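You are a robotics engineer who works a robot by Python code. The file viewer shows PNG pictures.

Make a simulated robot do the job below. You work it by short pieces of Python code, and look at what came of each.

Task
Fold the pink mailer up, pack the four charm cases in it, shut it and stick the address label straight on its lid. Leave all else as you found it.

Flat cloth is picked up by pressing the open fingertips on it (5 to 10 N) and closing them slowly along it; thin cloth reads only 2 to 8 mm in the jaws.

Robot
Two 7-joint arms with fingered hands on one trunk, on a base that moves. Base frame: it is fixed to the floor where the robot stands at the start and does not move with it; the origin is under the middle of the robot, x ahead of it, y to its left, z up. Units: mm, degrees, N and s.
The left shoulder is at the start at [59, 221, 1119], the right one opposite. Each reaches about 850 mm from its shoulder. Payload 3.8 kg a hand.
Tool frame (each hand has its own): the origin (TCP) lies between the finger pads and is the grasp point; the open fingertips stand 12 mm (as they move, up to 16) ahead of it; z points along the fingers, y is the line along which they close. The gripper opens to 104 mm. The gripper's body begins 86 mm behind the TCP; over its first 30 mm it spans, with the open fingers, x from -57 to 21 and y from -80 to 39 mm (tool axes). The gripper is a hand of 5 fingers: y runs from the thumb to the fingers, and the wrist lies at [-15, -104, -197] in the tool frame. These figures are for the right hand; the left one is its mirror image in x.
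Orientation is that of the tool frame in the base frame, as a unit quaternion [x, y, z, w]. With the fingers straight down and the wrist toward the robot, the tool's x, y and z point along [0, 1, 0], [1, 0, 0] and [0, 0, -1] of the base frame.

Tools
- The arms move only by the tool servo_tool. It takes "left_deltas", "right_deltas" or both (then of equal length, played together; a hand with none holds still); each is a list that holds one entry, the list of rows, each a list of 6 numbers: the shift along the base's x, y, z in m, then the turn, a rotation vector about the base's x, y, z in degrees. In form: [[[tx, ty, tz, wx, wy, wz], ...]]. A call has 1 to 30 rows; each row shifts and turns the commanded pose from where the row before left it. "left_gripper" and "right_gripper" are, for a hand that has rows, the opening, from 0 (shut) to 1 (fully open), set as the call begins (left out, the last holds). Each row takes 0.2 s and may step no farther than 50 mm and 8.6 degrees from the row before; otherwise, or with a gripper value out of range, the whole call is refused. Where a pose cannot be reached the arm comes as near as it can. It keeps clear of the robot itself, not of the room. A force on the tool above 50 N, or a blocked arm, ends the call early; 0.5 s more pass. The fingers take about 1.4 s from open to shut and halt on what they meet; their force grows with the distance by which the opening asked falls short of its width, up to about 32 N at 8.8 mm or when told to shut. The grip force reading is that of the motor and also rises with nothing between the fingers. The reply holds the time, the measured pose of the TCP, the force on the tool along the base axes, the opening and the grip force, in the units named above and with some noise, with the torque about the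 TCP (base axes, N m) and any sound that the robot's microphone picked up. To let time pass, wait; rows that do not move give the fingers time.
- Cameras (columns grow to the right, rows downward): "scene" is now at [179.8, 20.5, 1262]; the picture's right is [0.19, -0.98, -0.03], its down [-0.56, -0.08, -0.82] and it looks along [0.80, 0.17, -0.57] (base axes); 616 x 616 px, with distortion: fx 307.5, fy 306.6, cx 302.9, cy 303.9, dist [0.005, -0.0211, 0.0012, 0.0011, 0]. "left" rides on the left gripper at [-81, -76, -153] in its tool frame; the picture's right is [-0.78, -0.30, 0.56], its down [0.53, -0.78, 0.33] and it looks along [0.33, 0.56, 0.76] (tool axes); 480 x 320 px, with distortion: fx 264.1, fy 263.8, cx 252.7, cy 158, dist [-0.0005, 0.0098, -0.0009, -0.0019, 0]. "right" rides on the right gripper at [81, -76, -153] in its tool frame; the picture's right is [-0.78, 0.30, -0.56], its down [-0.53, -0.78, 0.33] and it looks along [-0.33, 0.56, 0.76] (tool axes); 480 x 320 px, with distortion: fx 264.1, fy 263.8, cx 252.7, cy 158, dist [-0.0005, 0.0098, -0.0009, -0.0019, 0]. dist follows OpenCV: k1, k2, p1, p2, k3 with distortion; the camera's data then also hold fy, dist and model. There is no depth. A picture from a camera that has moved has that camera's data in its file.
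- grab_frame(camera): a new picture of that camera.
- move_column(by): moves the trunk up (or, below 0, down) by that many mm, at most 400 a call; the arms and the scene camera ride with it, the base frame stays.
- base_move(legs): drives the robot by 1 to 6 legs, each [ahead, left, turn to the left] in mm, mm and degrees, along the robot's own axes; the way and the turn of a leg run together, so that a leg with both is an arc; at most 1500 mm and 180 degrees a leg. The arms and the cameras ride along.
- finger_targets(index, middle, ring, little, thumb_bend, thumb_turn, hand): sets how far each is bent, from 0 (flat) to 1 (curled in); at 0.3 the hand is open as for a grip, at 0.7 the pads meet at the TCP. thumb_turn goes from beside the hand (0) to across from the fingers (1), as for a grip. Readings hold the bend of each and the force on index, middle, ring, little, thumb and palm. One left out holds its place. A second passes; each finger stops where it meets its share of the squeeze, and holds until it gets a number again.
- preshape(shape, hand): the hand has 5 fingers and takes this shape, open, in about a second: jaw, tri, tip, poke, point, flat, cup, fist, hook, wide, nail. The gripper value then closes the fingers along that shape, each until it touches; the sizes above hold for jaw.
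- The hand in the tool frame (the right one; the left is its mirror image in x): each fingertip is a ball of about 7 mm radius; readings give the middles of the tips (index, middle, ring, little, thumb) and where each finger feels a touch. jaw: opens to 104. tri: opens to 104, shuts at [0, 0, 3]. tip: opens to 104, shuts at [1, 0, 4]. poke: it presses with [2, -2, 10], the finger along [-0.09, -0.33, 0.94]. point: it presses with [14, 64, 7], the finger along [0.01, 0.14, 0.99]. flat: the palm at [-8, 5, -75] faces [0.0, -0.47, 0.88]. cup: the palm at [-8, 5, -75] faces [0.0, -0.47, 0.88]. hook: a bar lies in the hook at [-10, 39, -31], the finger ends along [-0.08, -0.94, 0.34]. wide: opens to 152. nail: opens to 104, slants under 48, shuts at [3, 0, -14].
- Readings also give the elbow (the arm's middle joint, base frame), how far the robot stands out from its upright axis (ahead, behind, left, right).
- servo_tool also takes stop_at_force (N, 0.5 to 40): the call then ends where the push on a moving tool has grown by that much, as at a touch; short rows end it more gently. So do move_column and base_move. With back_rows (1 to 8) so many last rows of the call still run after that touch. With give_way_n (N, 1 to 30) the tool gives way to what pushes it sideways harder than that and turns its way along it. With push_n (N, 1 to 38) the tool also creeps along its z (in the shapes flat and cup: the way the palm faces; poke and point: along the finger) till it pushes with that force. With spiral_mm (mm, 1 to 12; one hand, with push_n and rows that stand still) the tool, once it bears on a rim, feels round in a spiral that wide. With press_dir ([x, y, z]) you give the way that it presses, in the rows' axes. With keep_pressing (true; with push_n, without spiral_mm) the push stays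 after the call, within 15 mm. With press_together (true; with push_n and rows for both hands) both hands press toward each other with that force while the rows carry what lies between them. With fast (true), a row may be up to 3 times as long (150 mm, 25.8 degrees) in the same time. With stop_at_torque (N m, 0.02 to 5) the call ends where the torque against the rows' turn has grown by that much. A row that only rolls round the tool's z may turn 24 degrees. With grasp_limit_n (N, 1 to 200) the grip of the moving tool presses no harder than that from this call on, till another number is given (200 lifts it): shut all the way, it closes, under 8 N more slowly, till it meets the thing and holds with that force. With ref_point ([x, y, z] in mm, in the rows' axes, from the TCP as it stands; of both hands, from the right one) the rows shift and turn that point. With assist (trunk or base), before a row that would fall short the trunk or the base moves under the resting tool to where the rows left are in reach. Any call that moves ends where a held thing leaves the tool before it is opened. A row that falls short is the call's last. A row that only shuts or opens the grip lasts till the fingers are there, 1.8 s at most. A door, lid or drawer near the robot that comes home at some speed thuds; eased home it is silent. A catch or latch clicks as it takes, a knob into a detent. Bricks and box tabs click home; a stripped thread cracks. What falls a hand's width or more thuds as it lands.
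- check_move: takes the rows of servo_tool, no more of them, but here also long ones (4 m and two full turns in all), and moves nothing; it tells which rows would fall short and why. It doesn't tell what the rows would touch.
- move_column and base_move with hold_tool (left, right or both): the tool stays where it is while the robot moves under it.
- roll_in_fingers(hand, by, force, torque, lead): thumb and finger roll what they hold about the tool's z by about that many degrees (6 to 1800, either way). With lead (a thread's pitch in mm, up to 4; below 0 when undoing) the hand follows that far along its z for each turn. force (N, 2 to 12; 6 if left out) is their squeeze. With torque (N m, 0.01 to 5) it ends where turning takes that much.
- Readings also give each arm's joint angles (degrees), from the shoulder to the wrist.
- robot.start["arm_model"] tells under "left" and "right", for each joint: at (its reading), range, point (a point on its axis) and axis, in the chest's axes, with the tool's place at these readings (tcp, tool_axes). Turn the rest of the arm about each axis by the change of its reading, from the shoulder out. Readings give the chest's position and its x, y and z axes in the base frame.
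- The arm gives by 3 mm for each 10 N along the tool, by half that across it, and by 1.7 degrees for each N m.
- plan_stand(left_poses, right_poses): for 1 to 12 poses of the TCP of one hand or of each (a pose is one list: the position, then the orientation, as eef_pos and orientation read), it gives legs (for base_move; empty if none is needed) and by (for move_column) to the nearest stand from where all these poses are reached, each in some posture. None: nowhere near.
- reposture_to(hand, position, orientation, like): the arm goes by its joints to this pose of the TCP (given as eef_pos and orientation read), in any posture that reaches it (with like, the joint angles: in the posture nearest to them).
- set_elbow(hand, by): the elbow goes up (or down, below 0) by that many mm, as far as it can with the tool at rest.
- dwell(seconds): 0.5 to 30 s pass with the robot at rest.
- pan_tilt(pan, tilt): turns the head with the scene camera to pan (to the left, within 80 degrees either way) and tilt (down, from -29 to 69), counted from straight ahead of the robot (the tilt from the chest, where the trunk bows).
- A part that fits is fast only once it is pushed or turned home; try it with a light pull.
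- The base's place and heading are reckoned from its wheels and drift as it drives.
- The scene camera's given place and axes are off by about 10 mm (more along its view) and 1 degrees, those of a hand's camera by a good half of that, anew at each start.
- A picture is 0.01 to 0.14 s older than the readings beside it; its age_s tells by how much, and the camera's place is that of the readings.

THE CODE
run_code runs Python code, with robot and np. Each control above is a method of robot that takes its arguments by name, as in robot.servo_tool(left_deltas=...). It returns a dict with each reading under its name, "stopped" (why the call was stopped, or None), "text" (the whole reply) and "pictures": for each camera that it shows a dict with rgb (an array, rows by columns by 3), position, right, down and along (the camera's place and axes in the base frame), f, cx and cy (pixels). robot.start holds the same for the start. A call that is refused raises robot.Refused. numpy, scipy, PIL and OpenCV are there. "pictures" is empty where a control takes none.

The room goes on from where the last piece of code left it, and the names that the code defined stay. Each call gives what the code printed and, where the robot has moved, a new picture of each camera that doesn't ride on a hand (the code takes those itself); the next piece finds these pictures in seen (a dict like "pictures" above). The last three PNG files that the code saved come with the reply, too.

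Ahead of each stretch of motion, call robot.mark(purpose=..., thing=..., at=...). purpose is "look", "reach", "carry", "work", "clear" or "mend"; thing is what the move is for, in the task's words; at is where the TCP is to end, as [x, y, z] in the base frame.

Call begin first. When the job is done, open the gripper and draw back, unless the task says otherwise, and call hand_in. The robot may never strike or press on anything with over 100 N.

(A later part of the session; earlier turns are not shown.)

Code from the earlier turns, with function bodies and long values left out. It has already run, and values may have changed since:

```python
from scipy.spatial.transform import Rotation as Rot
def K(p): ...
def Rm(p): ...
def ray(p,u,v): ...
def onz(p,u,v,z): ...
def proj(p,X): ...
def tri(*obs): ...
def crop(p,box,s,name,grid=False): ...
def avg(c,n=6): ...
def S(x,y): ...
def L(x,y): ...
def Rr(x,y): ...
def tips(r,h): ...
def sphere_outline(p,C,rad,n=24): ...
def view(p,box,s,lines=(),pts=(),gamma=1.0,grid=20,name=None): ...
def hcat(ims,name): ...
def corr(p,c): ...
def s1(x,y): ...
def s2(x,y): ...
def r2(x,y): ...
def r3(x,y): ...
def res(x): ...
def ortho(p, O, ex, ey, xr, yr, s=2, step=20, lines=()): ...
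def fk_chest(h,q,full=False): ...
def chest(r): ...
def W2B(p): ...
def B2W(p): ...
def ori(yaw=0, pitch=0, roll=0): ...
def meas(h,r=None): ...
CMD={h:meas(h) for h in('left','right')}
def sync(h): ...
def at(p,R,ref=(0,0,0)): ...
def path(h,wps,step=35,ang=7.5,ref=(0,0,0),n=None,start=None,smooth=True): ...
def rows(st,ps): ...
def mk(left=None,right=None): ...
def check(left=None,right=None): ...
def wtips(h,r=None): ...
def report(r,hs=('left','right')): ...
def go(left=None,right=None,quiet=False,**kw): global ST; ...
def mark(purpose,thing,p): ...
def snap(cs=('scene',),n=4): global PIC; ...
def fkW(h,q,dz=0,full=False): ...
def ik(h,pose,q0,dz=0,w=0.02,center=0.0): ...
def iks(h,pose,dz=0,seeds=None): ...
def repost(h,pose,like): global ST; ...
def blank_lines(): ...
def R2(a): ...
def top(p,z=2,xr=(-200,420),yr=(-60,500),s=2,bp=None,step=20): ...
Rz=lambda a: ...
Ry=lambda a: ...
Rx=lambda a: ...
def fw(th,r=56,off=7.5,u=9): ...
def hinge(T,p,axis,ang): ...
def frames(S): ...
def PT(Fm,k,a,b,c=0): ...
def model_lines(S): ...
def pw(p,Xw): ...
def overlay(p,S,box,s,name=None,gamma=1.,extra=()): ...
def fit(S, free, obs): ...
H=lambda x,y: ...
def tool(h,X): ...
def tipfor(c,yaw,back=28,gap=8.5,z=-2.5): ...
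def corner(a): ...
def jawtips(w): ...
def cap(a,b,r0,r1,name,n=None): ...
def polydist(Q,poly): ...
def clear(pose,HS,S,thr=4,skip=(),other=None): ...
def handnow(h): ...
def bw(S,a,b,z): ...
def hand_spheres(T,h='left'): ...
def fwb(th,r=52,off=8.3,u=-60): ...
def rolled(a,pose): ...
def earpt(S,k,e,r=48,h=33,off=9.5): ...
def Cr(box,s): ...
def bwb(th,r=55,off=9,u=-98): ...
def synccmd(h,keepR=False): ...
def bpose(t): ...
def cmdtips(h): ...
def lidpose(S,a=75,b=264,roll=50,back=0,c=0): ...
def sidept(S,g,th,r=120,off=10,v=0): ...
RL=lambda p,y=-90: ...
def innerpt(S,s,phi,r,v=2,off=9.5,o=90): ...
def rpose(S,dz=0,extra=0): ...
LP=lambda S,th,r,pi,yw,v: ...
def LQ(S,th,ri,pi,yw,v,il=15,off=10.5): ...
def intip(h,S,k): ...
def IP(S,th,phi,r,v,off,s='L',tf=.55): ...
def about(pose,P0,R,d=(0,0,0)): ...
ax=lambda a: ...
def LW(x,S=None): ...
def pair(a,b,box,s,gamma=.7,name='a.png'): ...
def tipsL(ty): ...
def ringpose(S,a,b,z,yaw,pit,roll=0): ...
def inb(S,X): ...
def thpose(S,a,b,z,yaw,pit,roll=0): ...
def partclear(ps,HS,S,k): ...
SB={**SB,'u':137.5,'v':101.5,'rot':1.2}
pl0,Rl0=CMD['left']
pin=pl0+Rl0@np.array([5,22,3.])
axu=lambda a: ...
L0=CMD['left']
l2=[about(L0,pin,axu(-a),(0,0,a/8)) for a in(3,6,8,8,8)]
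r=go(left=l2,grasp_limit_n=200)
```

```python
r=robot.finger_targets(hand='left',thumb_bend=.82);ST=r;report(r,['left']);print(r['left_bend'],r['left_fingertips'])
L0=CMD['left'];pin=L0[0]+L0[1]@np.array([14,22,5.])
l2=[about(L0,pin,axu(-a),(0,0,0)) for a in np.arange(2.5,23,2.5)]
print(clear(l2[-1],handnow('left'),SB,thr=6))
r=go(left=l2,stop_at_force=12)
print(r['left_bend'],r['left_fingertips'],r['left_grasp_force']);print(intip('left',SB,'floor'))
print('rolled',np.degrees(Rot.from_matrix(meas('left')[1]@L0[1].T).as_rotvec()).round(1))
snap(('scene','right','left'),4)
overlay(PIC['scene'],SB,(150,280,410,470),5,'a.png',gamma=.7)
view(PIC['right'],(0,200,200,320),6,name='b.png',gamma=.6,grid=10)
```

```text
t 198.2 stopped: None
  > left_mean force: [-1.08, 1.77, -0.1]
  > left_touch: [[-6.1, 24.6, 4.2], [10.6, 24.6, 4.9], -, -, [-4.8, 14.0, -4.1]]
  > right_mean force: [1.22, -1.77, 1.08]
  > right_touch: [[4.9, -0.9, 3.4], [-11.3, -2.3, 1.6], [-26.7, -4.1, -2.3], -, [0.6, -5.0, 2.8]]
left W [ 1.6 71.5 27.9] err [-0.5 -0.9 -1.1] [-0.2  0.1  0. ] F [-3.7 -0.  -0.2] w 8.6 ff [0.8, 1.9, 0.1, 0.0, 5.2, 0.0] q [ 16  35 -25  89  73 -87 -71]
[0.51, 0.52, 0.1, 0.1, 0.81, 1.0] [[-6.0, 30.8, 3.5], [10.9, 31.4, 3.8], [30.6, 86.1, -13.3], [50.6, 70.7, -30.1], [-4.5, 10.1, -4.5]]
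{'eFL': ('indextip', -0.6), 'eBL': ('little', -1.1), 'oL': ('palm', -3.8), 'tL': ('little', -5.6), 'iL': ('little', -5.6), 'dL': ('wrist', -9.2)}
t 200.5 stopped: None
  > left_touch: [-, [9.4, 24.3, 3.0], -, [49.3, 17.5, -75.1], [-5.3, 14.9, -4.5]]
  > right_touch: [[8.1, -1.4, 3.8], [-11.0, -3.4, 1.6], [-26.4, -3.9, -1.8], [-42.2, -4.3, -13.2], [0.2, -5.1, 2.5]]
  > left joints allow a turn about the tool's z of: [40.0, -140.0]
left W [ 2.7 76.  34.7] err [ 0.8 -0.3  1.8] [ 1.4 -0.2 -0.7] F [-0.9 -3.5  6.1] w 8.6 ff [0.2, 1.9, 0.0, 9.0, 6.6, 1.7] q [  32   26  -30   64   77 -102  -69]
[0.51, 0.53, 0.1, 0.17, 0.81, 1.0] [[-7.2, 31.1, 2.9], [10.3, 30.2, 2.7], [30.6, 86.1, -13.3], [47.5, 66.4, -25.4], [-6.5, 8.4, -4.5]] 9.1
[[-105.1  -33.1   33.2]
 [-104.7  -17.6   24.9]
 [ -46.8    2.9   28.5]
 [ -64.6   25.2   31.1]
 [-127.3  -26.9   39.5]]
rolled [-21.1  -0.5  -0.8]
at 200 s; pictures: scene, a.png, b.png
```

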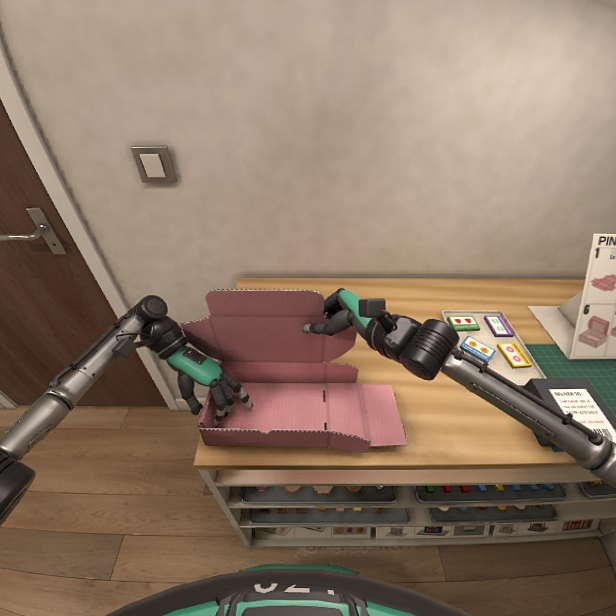

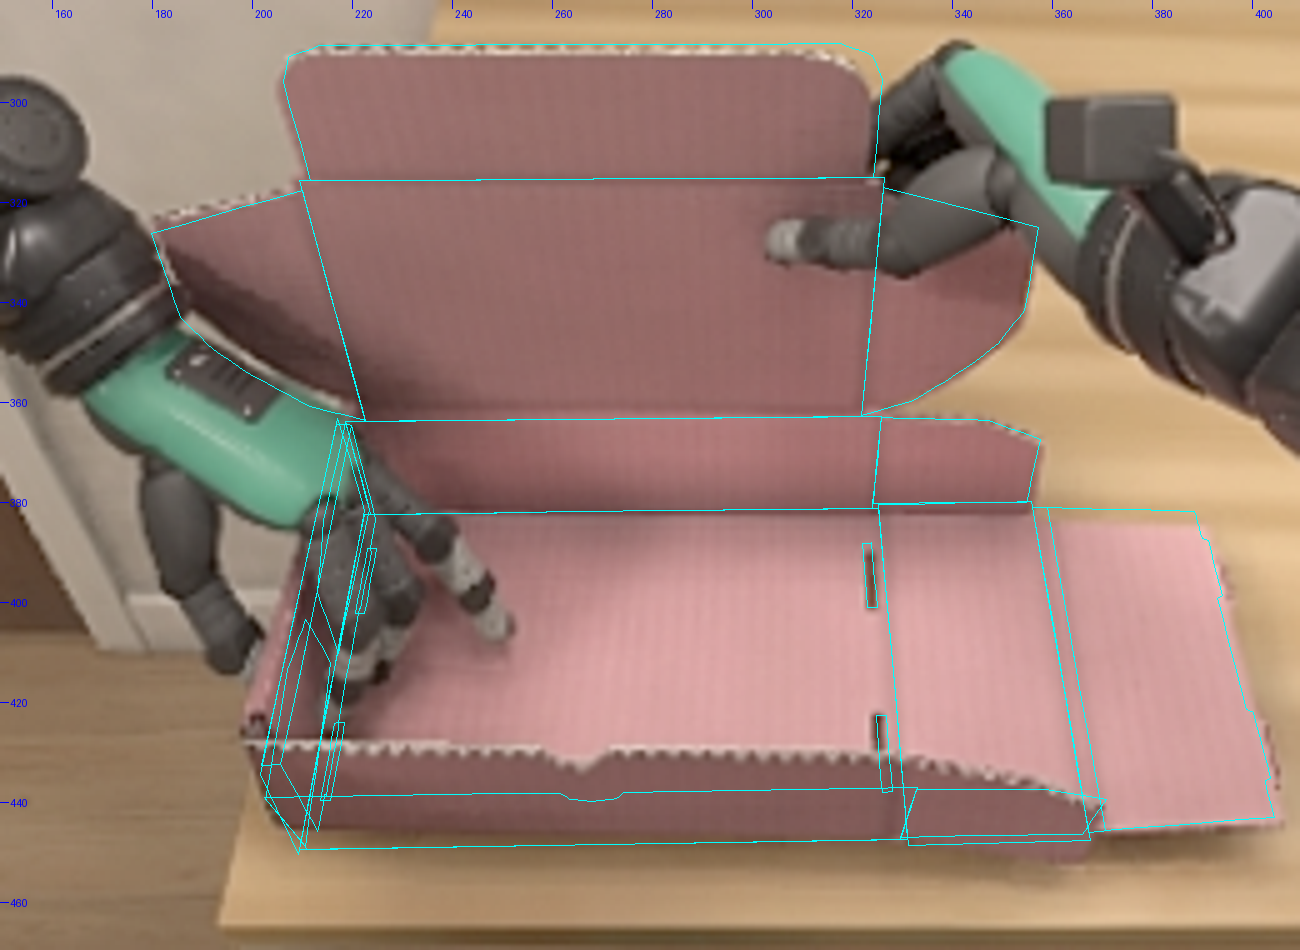

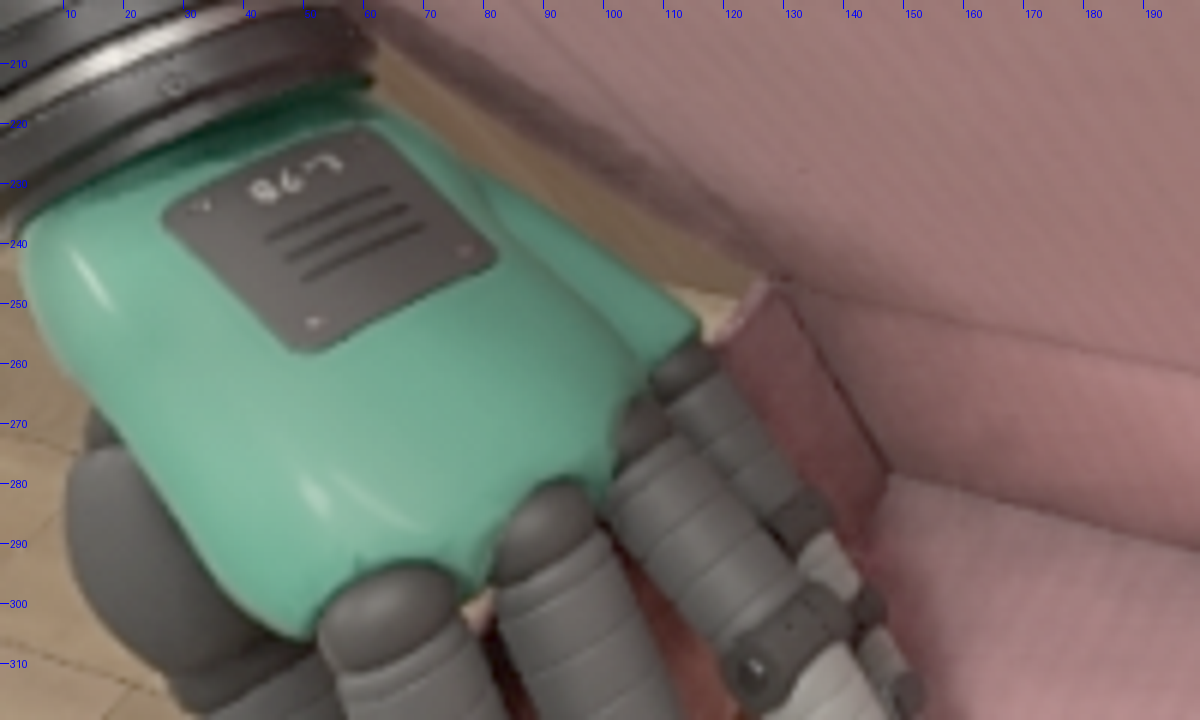

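```python
L0=CMD['left'];pm,Rmm=meas('left');Cc_=pm+Rmm@np.array([49.3,17.5,-75.1]);print(Cc_.round(1),inb(SB,Cc_).round(1))
l2=[about(L0,Cc_,axu(a),(0,0,-d_)) for a,d_ in((2.5,1),(5,2),(7,3.5),(8,5),(8,7),(8,9),(8,9),(8,9))]
r=go(left=l2)
print(r['left_bend'],r['left_fingertips'],r['left_grasp_force']);print(intip('left',SB,'floor'))
snap(('scene','right','left'),4)
overlay(PIC['scene'],SB,(150,280,410,470),5,'a.png',gamma=.7)
view(PIC['right'],(60,220,200,320),8,name='b.png',gamma=.6,grid=10)
view(PIC['left'],(160,40,360,240),5,name='c.png',gamma=.7)
```

```text
[ 26.1 154.2  76.2] [[-110.7   55.    74.1]]
t 202.4 stopped: None
  > left_mean force: [-5.0, 2.27, 16.82]
  > left_touch: [[-8.0, 25.3, 4.9], [11.4, 24.1, 4.9], -, [49.9, 18.3, -75.5], [-8.0, 16.3, -6.2]]
  > right_mean force: [1.41, -0.26, -0.05]
  > right_touch: [[3.8, -0.6, 4.3], [-10.6, -3.0, 2.6], [-27.3, -2.7, -1.9], [-42.4, -3.0, -13.2], [-1.1, -4.9, 2.9]]
  > left joints allow a turn about the tool's z of: [50.0, -180.0]
left W [ 2.  84.4 19.4] err [0.2 1.3 5.9] [ 1.6 -0.4 -1. ] F [-2.5 -3.9 17.7] w 8.3 ff [1.8, 2.3, 0.0, 9.6, 10.9, 2.2] q [ 28  28 -29  69  75 -96 -73]
[0.51, 0.52, 0.1, 0.09, 0.81, 0.99] [[-7.2, 31.1, 5.5], [12.5, 30.3, 3.3], [30.6, 86.1, -13.3], [50.8, 70.8, -31.5], [-7.8, 9.9, -6.3]] 13.1
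[[-105.7  -25.7   14.1]
 [-104.9   -6.5    9.2]
 [ -47.2   11.3   17.4]
 [ -60.    37.9   27.4]
 [-126.4  -20.2   25.7]]
at 202 s; pictures: scene, a.png, b.png, c.png
```

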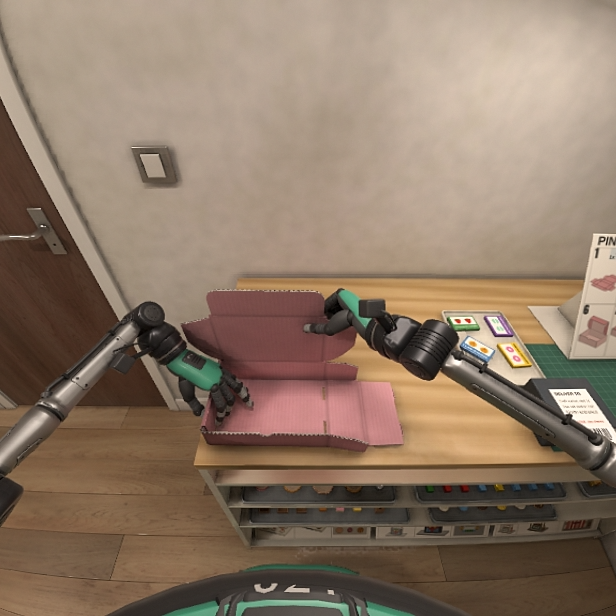

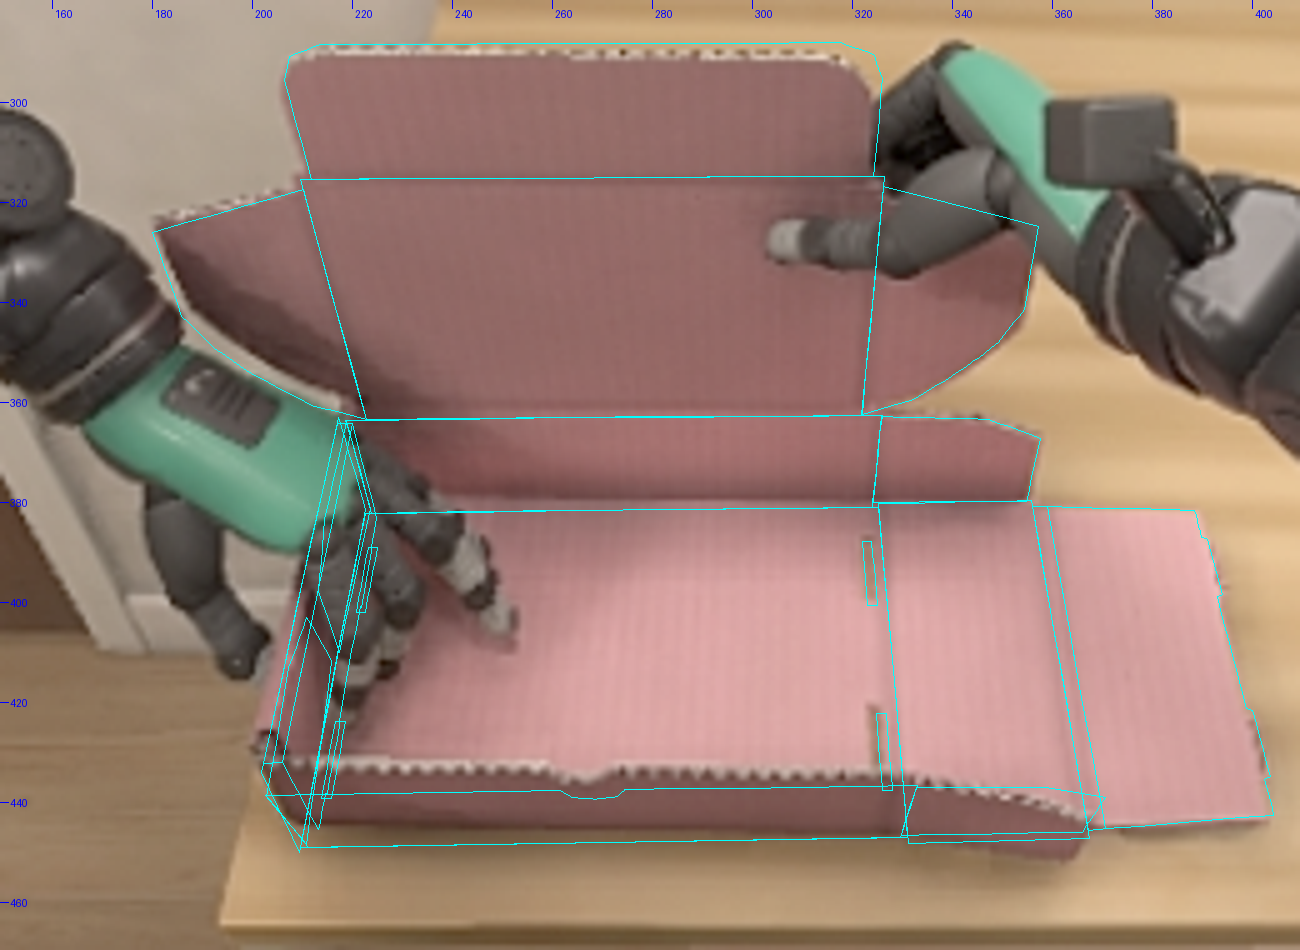

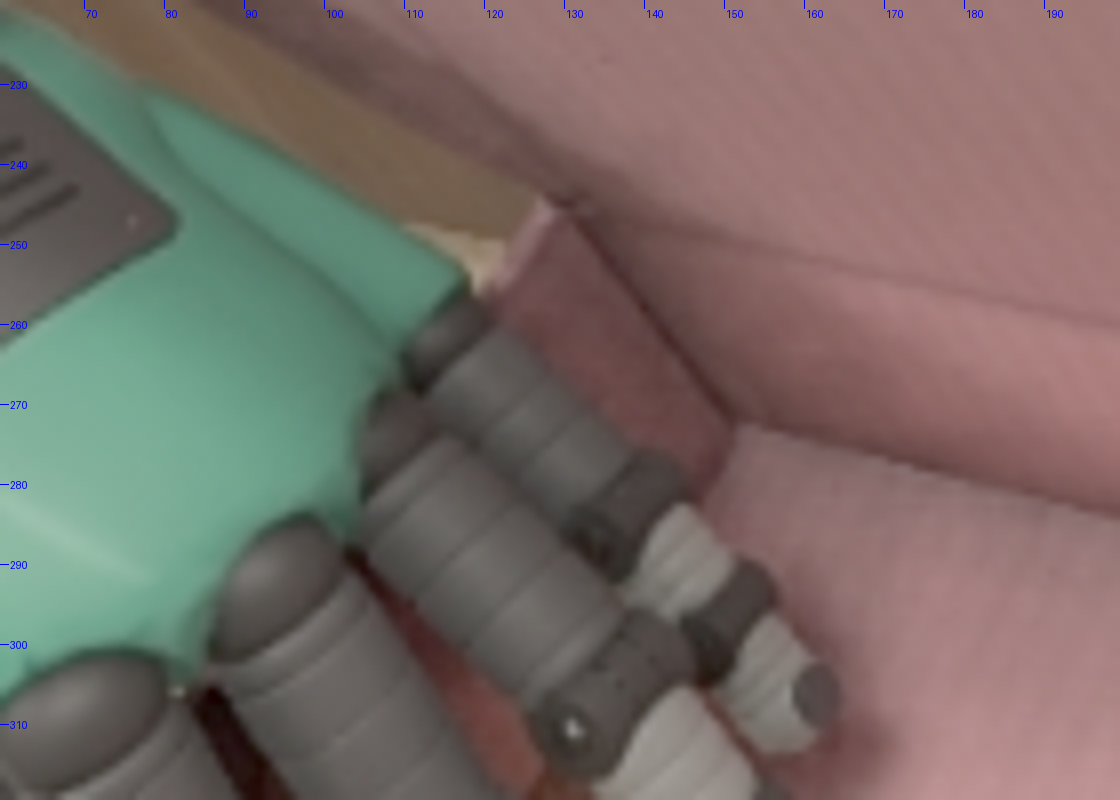

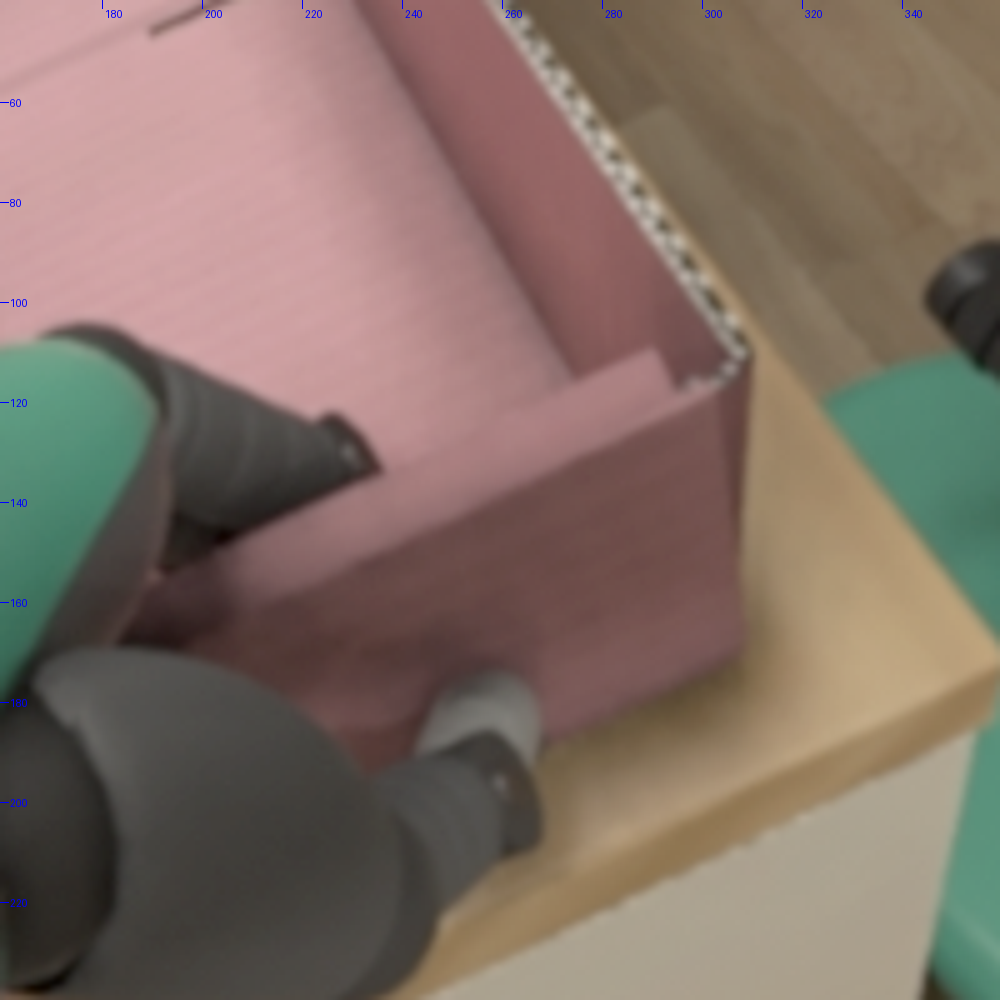

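```python
L0=CMD['left'];pm,Rmm=meas('left');Cc_=pm+Rmm@np.array([49.9,18.3,-75.5]);print(Cc_.round(1),inb(SB,Cc_).round(1))
l2=[about(L0,Cc_,axu(-a),(-d_/5,0,-d_)) for a,d_ in((1.5,1.5),(3,3),(4,4.5),(4.5,6),(4.5,6),(4.5,6))]
r=go(left=l2)
print(r['left_bend'],r['left_fingertips'],r['left_grasp_force']);print(intip('left',SB,'floor'))
pm,Rmm=meas('left');print(inb(SB,pm+Rmm@np.array([49.9,18.3,-75.5])).round(1))
old=PIC;snap(('scene','right','left'),4)
pair(old['right'],PIC['right'],(105,230,175,300),9,.6,'b.png')
pair(old['left'],PIC['left'],(230,90,330,190),7,.7,'c.png')
pair(old['scene'],PIC['scene'],(190,390,240,450),12,.6,'a.png')
```

```text
[ 26.4 156.4  71.8] [[-110.3   57.2   69.7]]
t 203.9 stopped: None
  > left_mean force: [-4.14, -0.5, 20.3]
  > left_touch: [[-5.6, 24.9, 4.1], [9.8, 24.6, 4.0], -, [50.5, 16.3, -76.5], [-5.4, 15.3, -5.7]]
  > right_mean force: [0.83, 0.7, -0.22]
  > right_touch: [[6.2, -1.8, 4.3], [-11.5, -3.5, 1.8], [-27.5, -3.1, -1.6], [-42.7, -3.0, -12.2], [0.3, -5.3, 2.9]]
  > left joints allow a turn about the tool's z of: [40.0, -150.0]
left W [ 2.8 82.3 22.5] err [2.1 3.5 9.1] [ 3.3 -0.6 -1.2] F [-0.5 -2.9 20.3] w 8.2 ff [0.9, 2.9, 0.0, 13.2, 8.5, 7.3] q [ 30  27 -30  66  76 -98 -72]
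[0.52, 0.53, 0.1, 0.09, 0.81, 1.0] [[-4.5, 30.8, 3.3], [9.5, 29.9, 4.1], [30.6, 86.1, -13.3], [50.8, 70.8, -31.5], [-5.8, 10.1, -4.6]] 16.5
[[-105.1  -24.7   18.8]
 [-104.9  -12.2   12.5]
 [ -46.4    8.8   19.5]
 [ -59.1   35.9   28.2]
 [-125.4  -20.8   26.7]]
[[-109.5   57.5   69.3]]
at 204 s; pictures: scene, b.png, c.png, a.png
```

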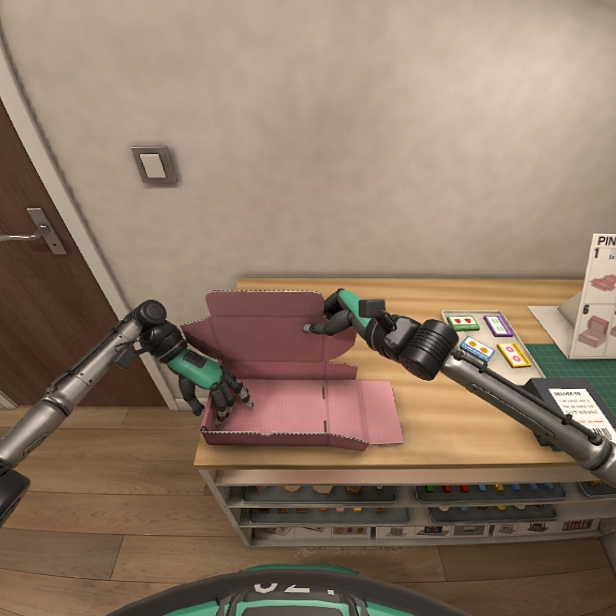

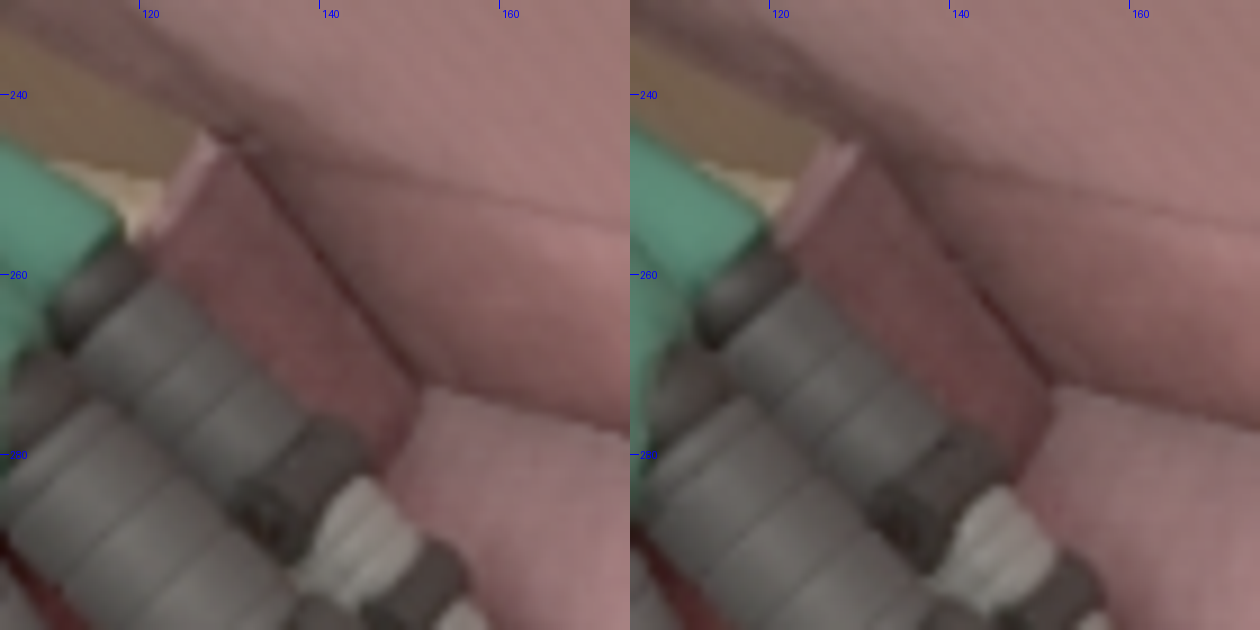

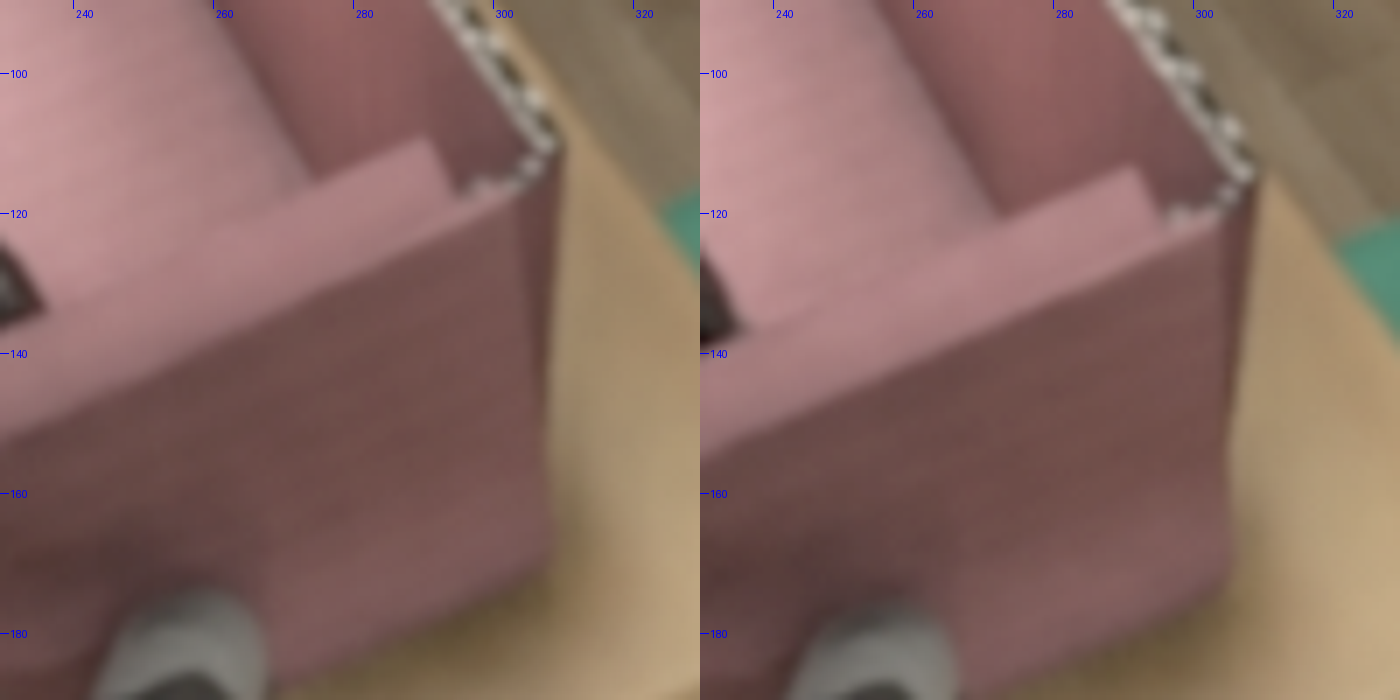

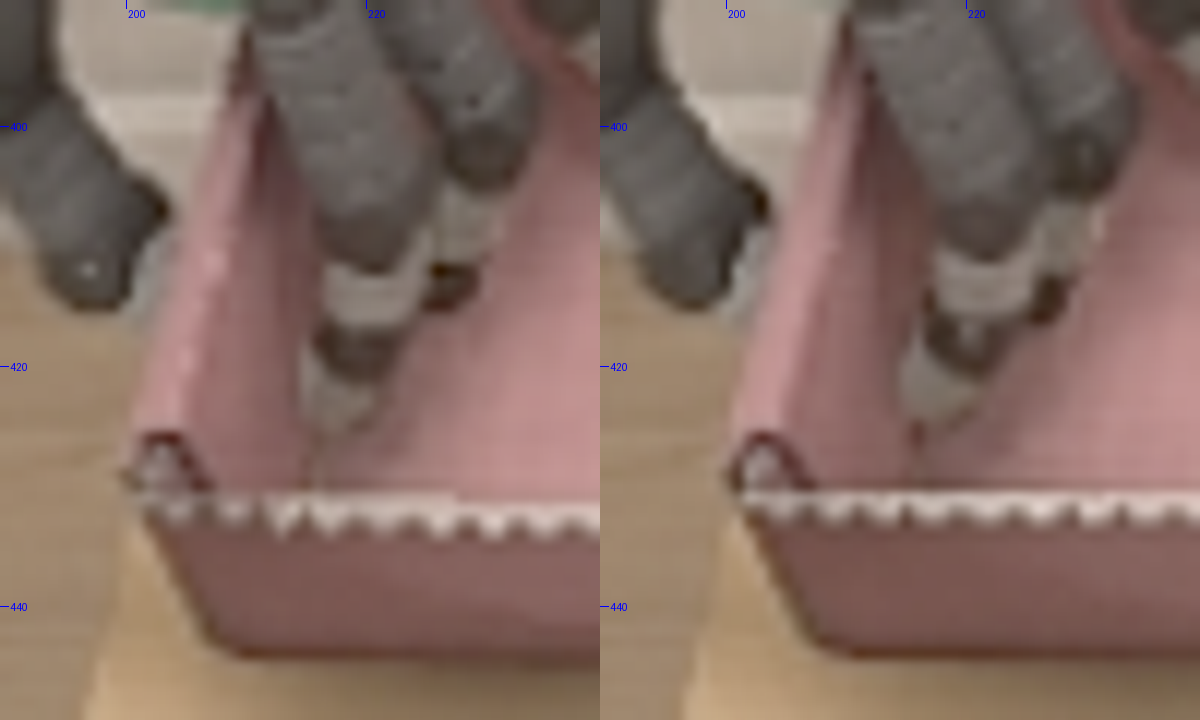

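```python
r=robot.finger_targets(hand='left',index=.6,middle=.6);ST=r;report(r,['left']);print(r['left_bend'],r['left_fingertips'])
r=robot.dwell(seconds=.5);ST=r;report(r,['left']);print(r['left_bend'],r['left_fingertips'])
old=PIC;snap(('scene','right','left'),4)
pair(old['right'],PIC['right'],(105,230,175,300),9,.6,'b.png')
pair(old['left'],PIC['left'],(230,90,330,190),7,.7,'c.png')
pair(old['scene'],PIC['scene'],(190,390,240,450),12,.6,'a.png')
```

```text
t 204.8 stopped: None
  > left_mean force: [-3.92, -2.45, 21.61]
  > left_touch: [[-6.8, 24.3, 5.5], [11.6, 22.6, 5.7], -, [50.8, 17.0, -76.9], [-6.9, 13.8, -4.4]]
  > right_mean force: [0.63, 0.85, -1.34]
  > right_touch: [[6.0, -2.2, 3.7], [-10.0, -3.1, 1.6], [-25.9, -2.6, -1.8], [-42.0, -3.2, -13.2], [-0.2, -4.8, 2.2]]
left W [ 3.5 83.  22.7] err [2.9 4.2 9.3] [ 2.7 -1.2 -0.9] F [ 3.2 -5.1 21.6] w 6.9 ff [5.4, 6.7, 0.0, 8.9, 10.9, 7.3] q [ 30  27 -30  65  76 -98 -73]
[0.53, 0.53, 0.1, 0.09, 0.8, 1.0] [[-5.8, 28.2, 5.1], [10.8, 27.0, 6.1], [30.6, 86.1, -13.3], [50.8, 70.8, -31.5], [-5.3, 8.6, -4.3]]
t 205.3 stopped: None
  > left_mean force: [-4.09, -3.53, 22.15]
  > left_touch: [[-7.5, 23.9, 5.0], [11.0, 22.9, 6.0], -, [50.8, 17.3, -76.2], [-5.8, 13.6, -5.1]]
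  > right_mean force: [0.47, 0.87, -2.12]
  > right_touch: [[8.3, -3.0, 2.8], [-10.9, -3.5, 2.5], [-26.6, -4.0, -0.8], [-41.5, -3.5, -13.5], [0.3, -6.0, 2.4]]
left W [ 3.4 83.  22.7] err [2.8 4.2 9.3] [ 2.7 -1.2 -0.8] F [ 3.9 -4.3 21.2] w 6.9 ff [5.2, 6.8, 0.1, 8.9, 10.9, 7.2] q [ 30  27 -30  65  76 -98 -73]
[0.53, 0.53, 0.1, 0.09, 0.8, 1.0] [[-5.8, 28.2, 5.1], [10.8, 27.0, 6.1], [30.6, 86.1, -13.3], [50.8, 70.8, -31.5], [-5.3, 8.6, -4.3]]
at 205 s; pictures: scene, b.png, c.png, a.png
```

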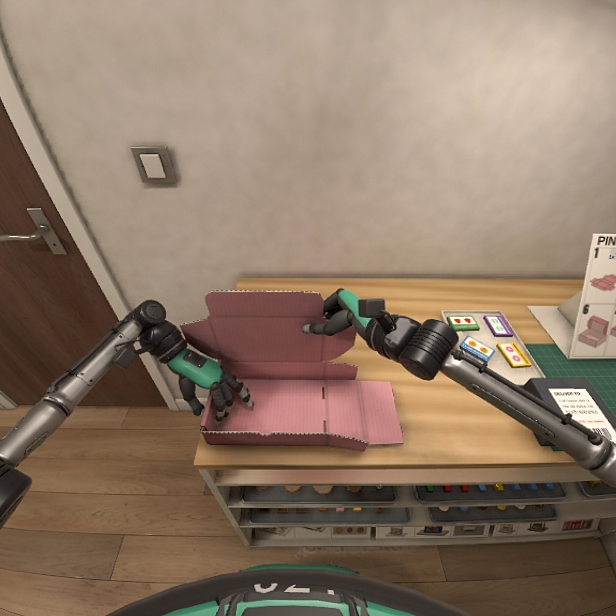

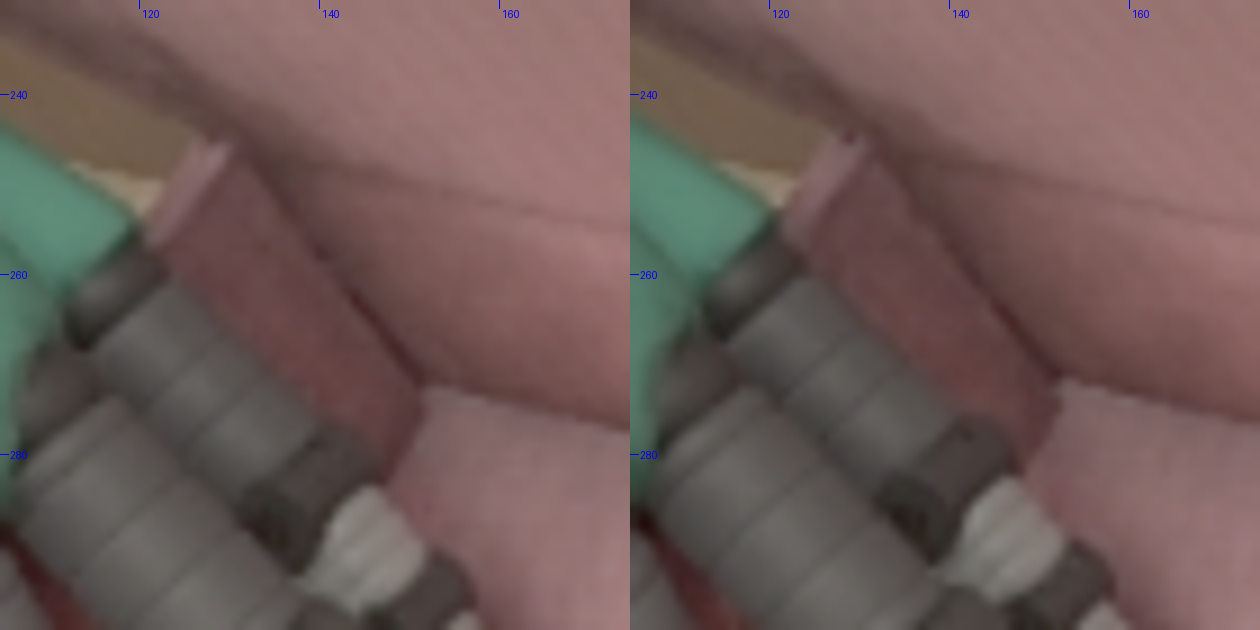

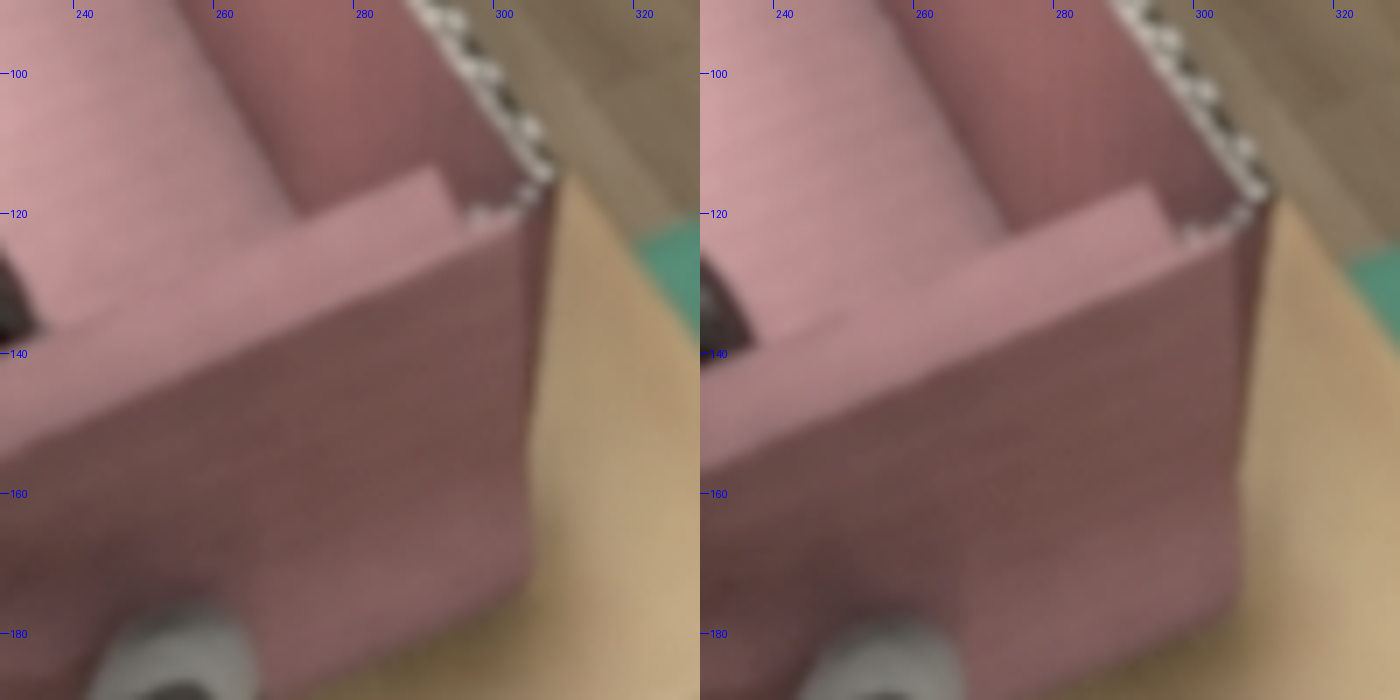

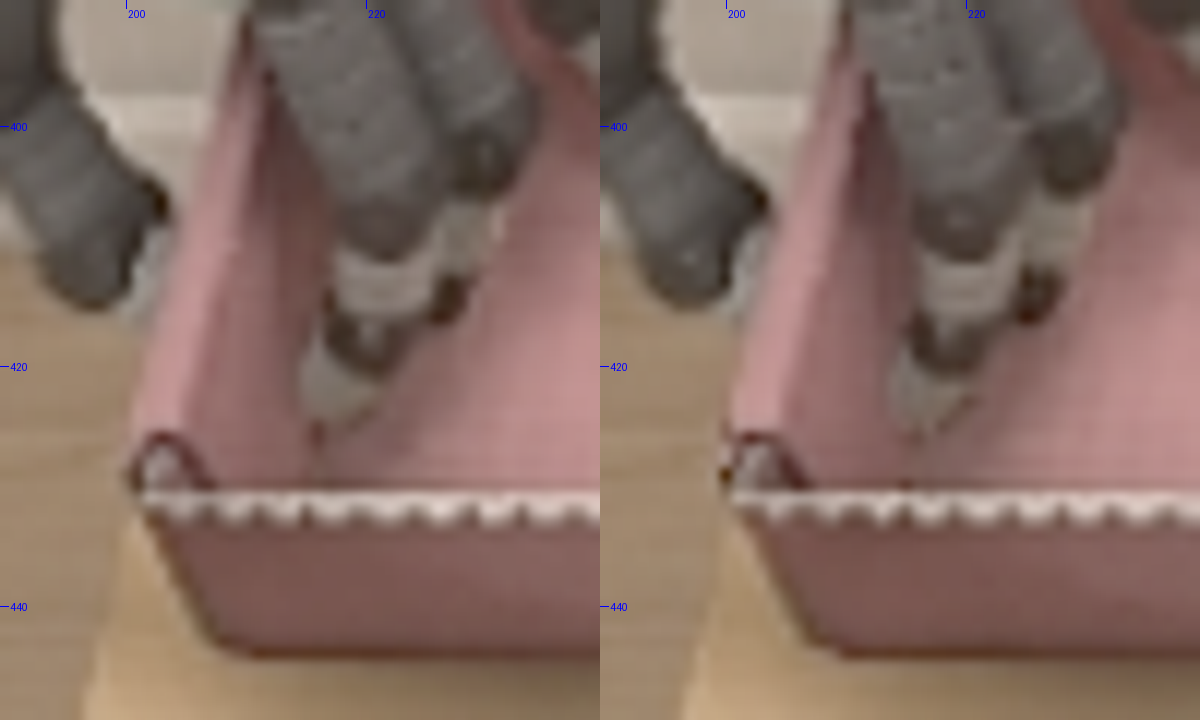

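```python
L0=CMD['left'];pm,Rmm=meas('left');Cc_=pm+Rmm@np.array([50.5,17,-76.5])
l2=[about(L0,Cc_,axu(a),(d_/4,d_/3,d_)) for a,d_ in((1,3.5),(2,7),(2,7),(2,7))]
r=go(left=l2)
print(r['left_bend'],r['left_fingertips'],r['left_grasp_force']);print(intip('left',SB,'floor'))
pm,Rmm=meas('left');print(inb(SB,pm+Rmm@np.array([49.9,18.3,-75.5])).round(1))
old=PIC;snap(('scene','right','left'),4)
pair(old['right'],PIC['right'],(105,230,175,300),9,.6,'b.png')
pair(old['left'],PIC['left'],(230,90,330,190),7,.7,'c.png')
pair(old['scene'],PIC['scene'],(190,390,240,450),12,.6,'a.png')
```

```text
t 206.3 stopped: None
  > left_mean force: [-4.55, -1.16, 13.29]
  > left_touch: [[-6.1, 22.9, 4.8], [11.6, 22.7, 6.5], -, [50.0, 17.2, -76.3], [-5.6, 13.6, -4.6]]
  > right_mean force: [0.07, 0.35, -1.26]
  > right_touch: [[8.2, -2.4, 2.9], [-10.8, -3.2, 2.1], [-27.0, -3.2, -1.9], [-42.7, -4.2, -13.7], [0.0, -5.8, 2.2]]
  > left joints allow a turn about the tool's z of: [40.0, -150.0]
left W [ 3.2 83.6 22.5] err [0.8 0.4 4.8] [ 1.4 -0.8 -0.7] F [ 2.3 -5.1 14.1] w 6.9 ff [4.6, 6.6, 0.0, 4.7, 11.4, 3.2] q [ 30  27 -29  66  76 -98 -72]
[0.53, 0.54, 0.1, 0.11, 0.79, 1.0] [[-5.8, 28.2, 5.1], [10.8, 27.0, 6.1], [30.6, 86.1, -13.3], [51.5, 70.1, -28.8], [-5.0, 8.7, -3.5]] 15.1
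[[-107.3  -24.8   17.8]
 [-107.2   -9.9   10.2]
 [ -46.1   10.9   19.7]
 [ -59.9   37.5   25.7]
 [-126.3  -19.    25.4]]
[[-109.7   59.    69.5]]
at 206 s; pictures: scene, b.png, c.png, a.png
```

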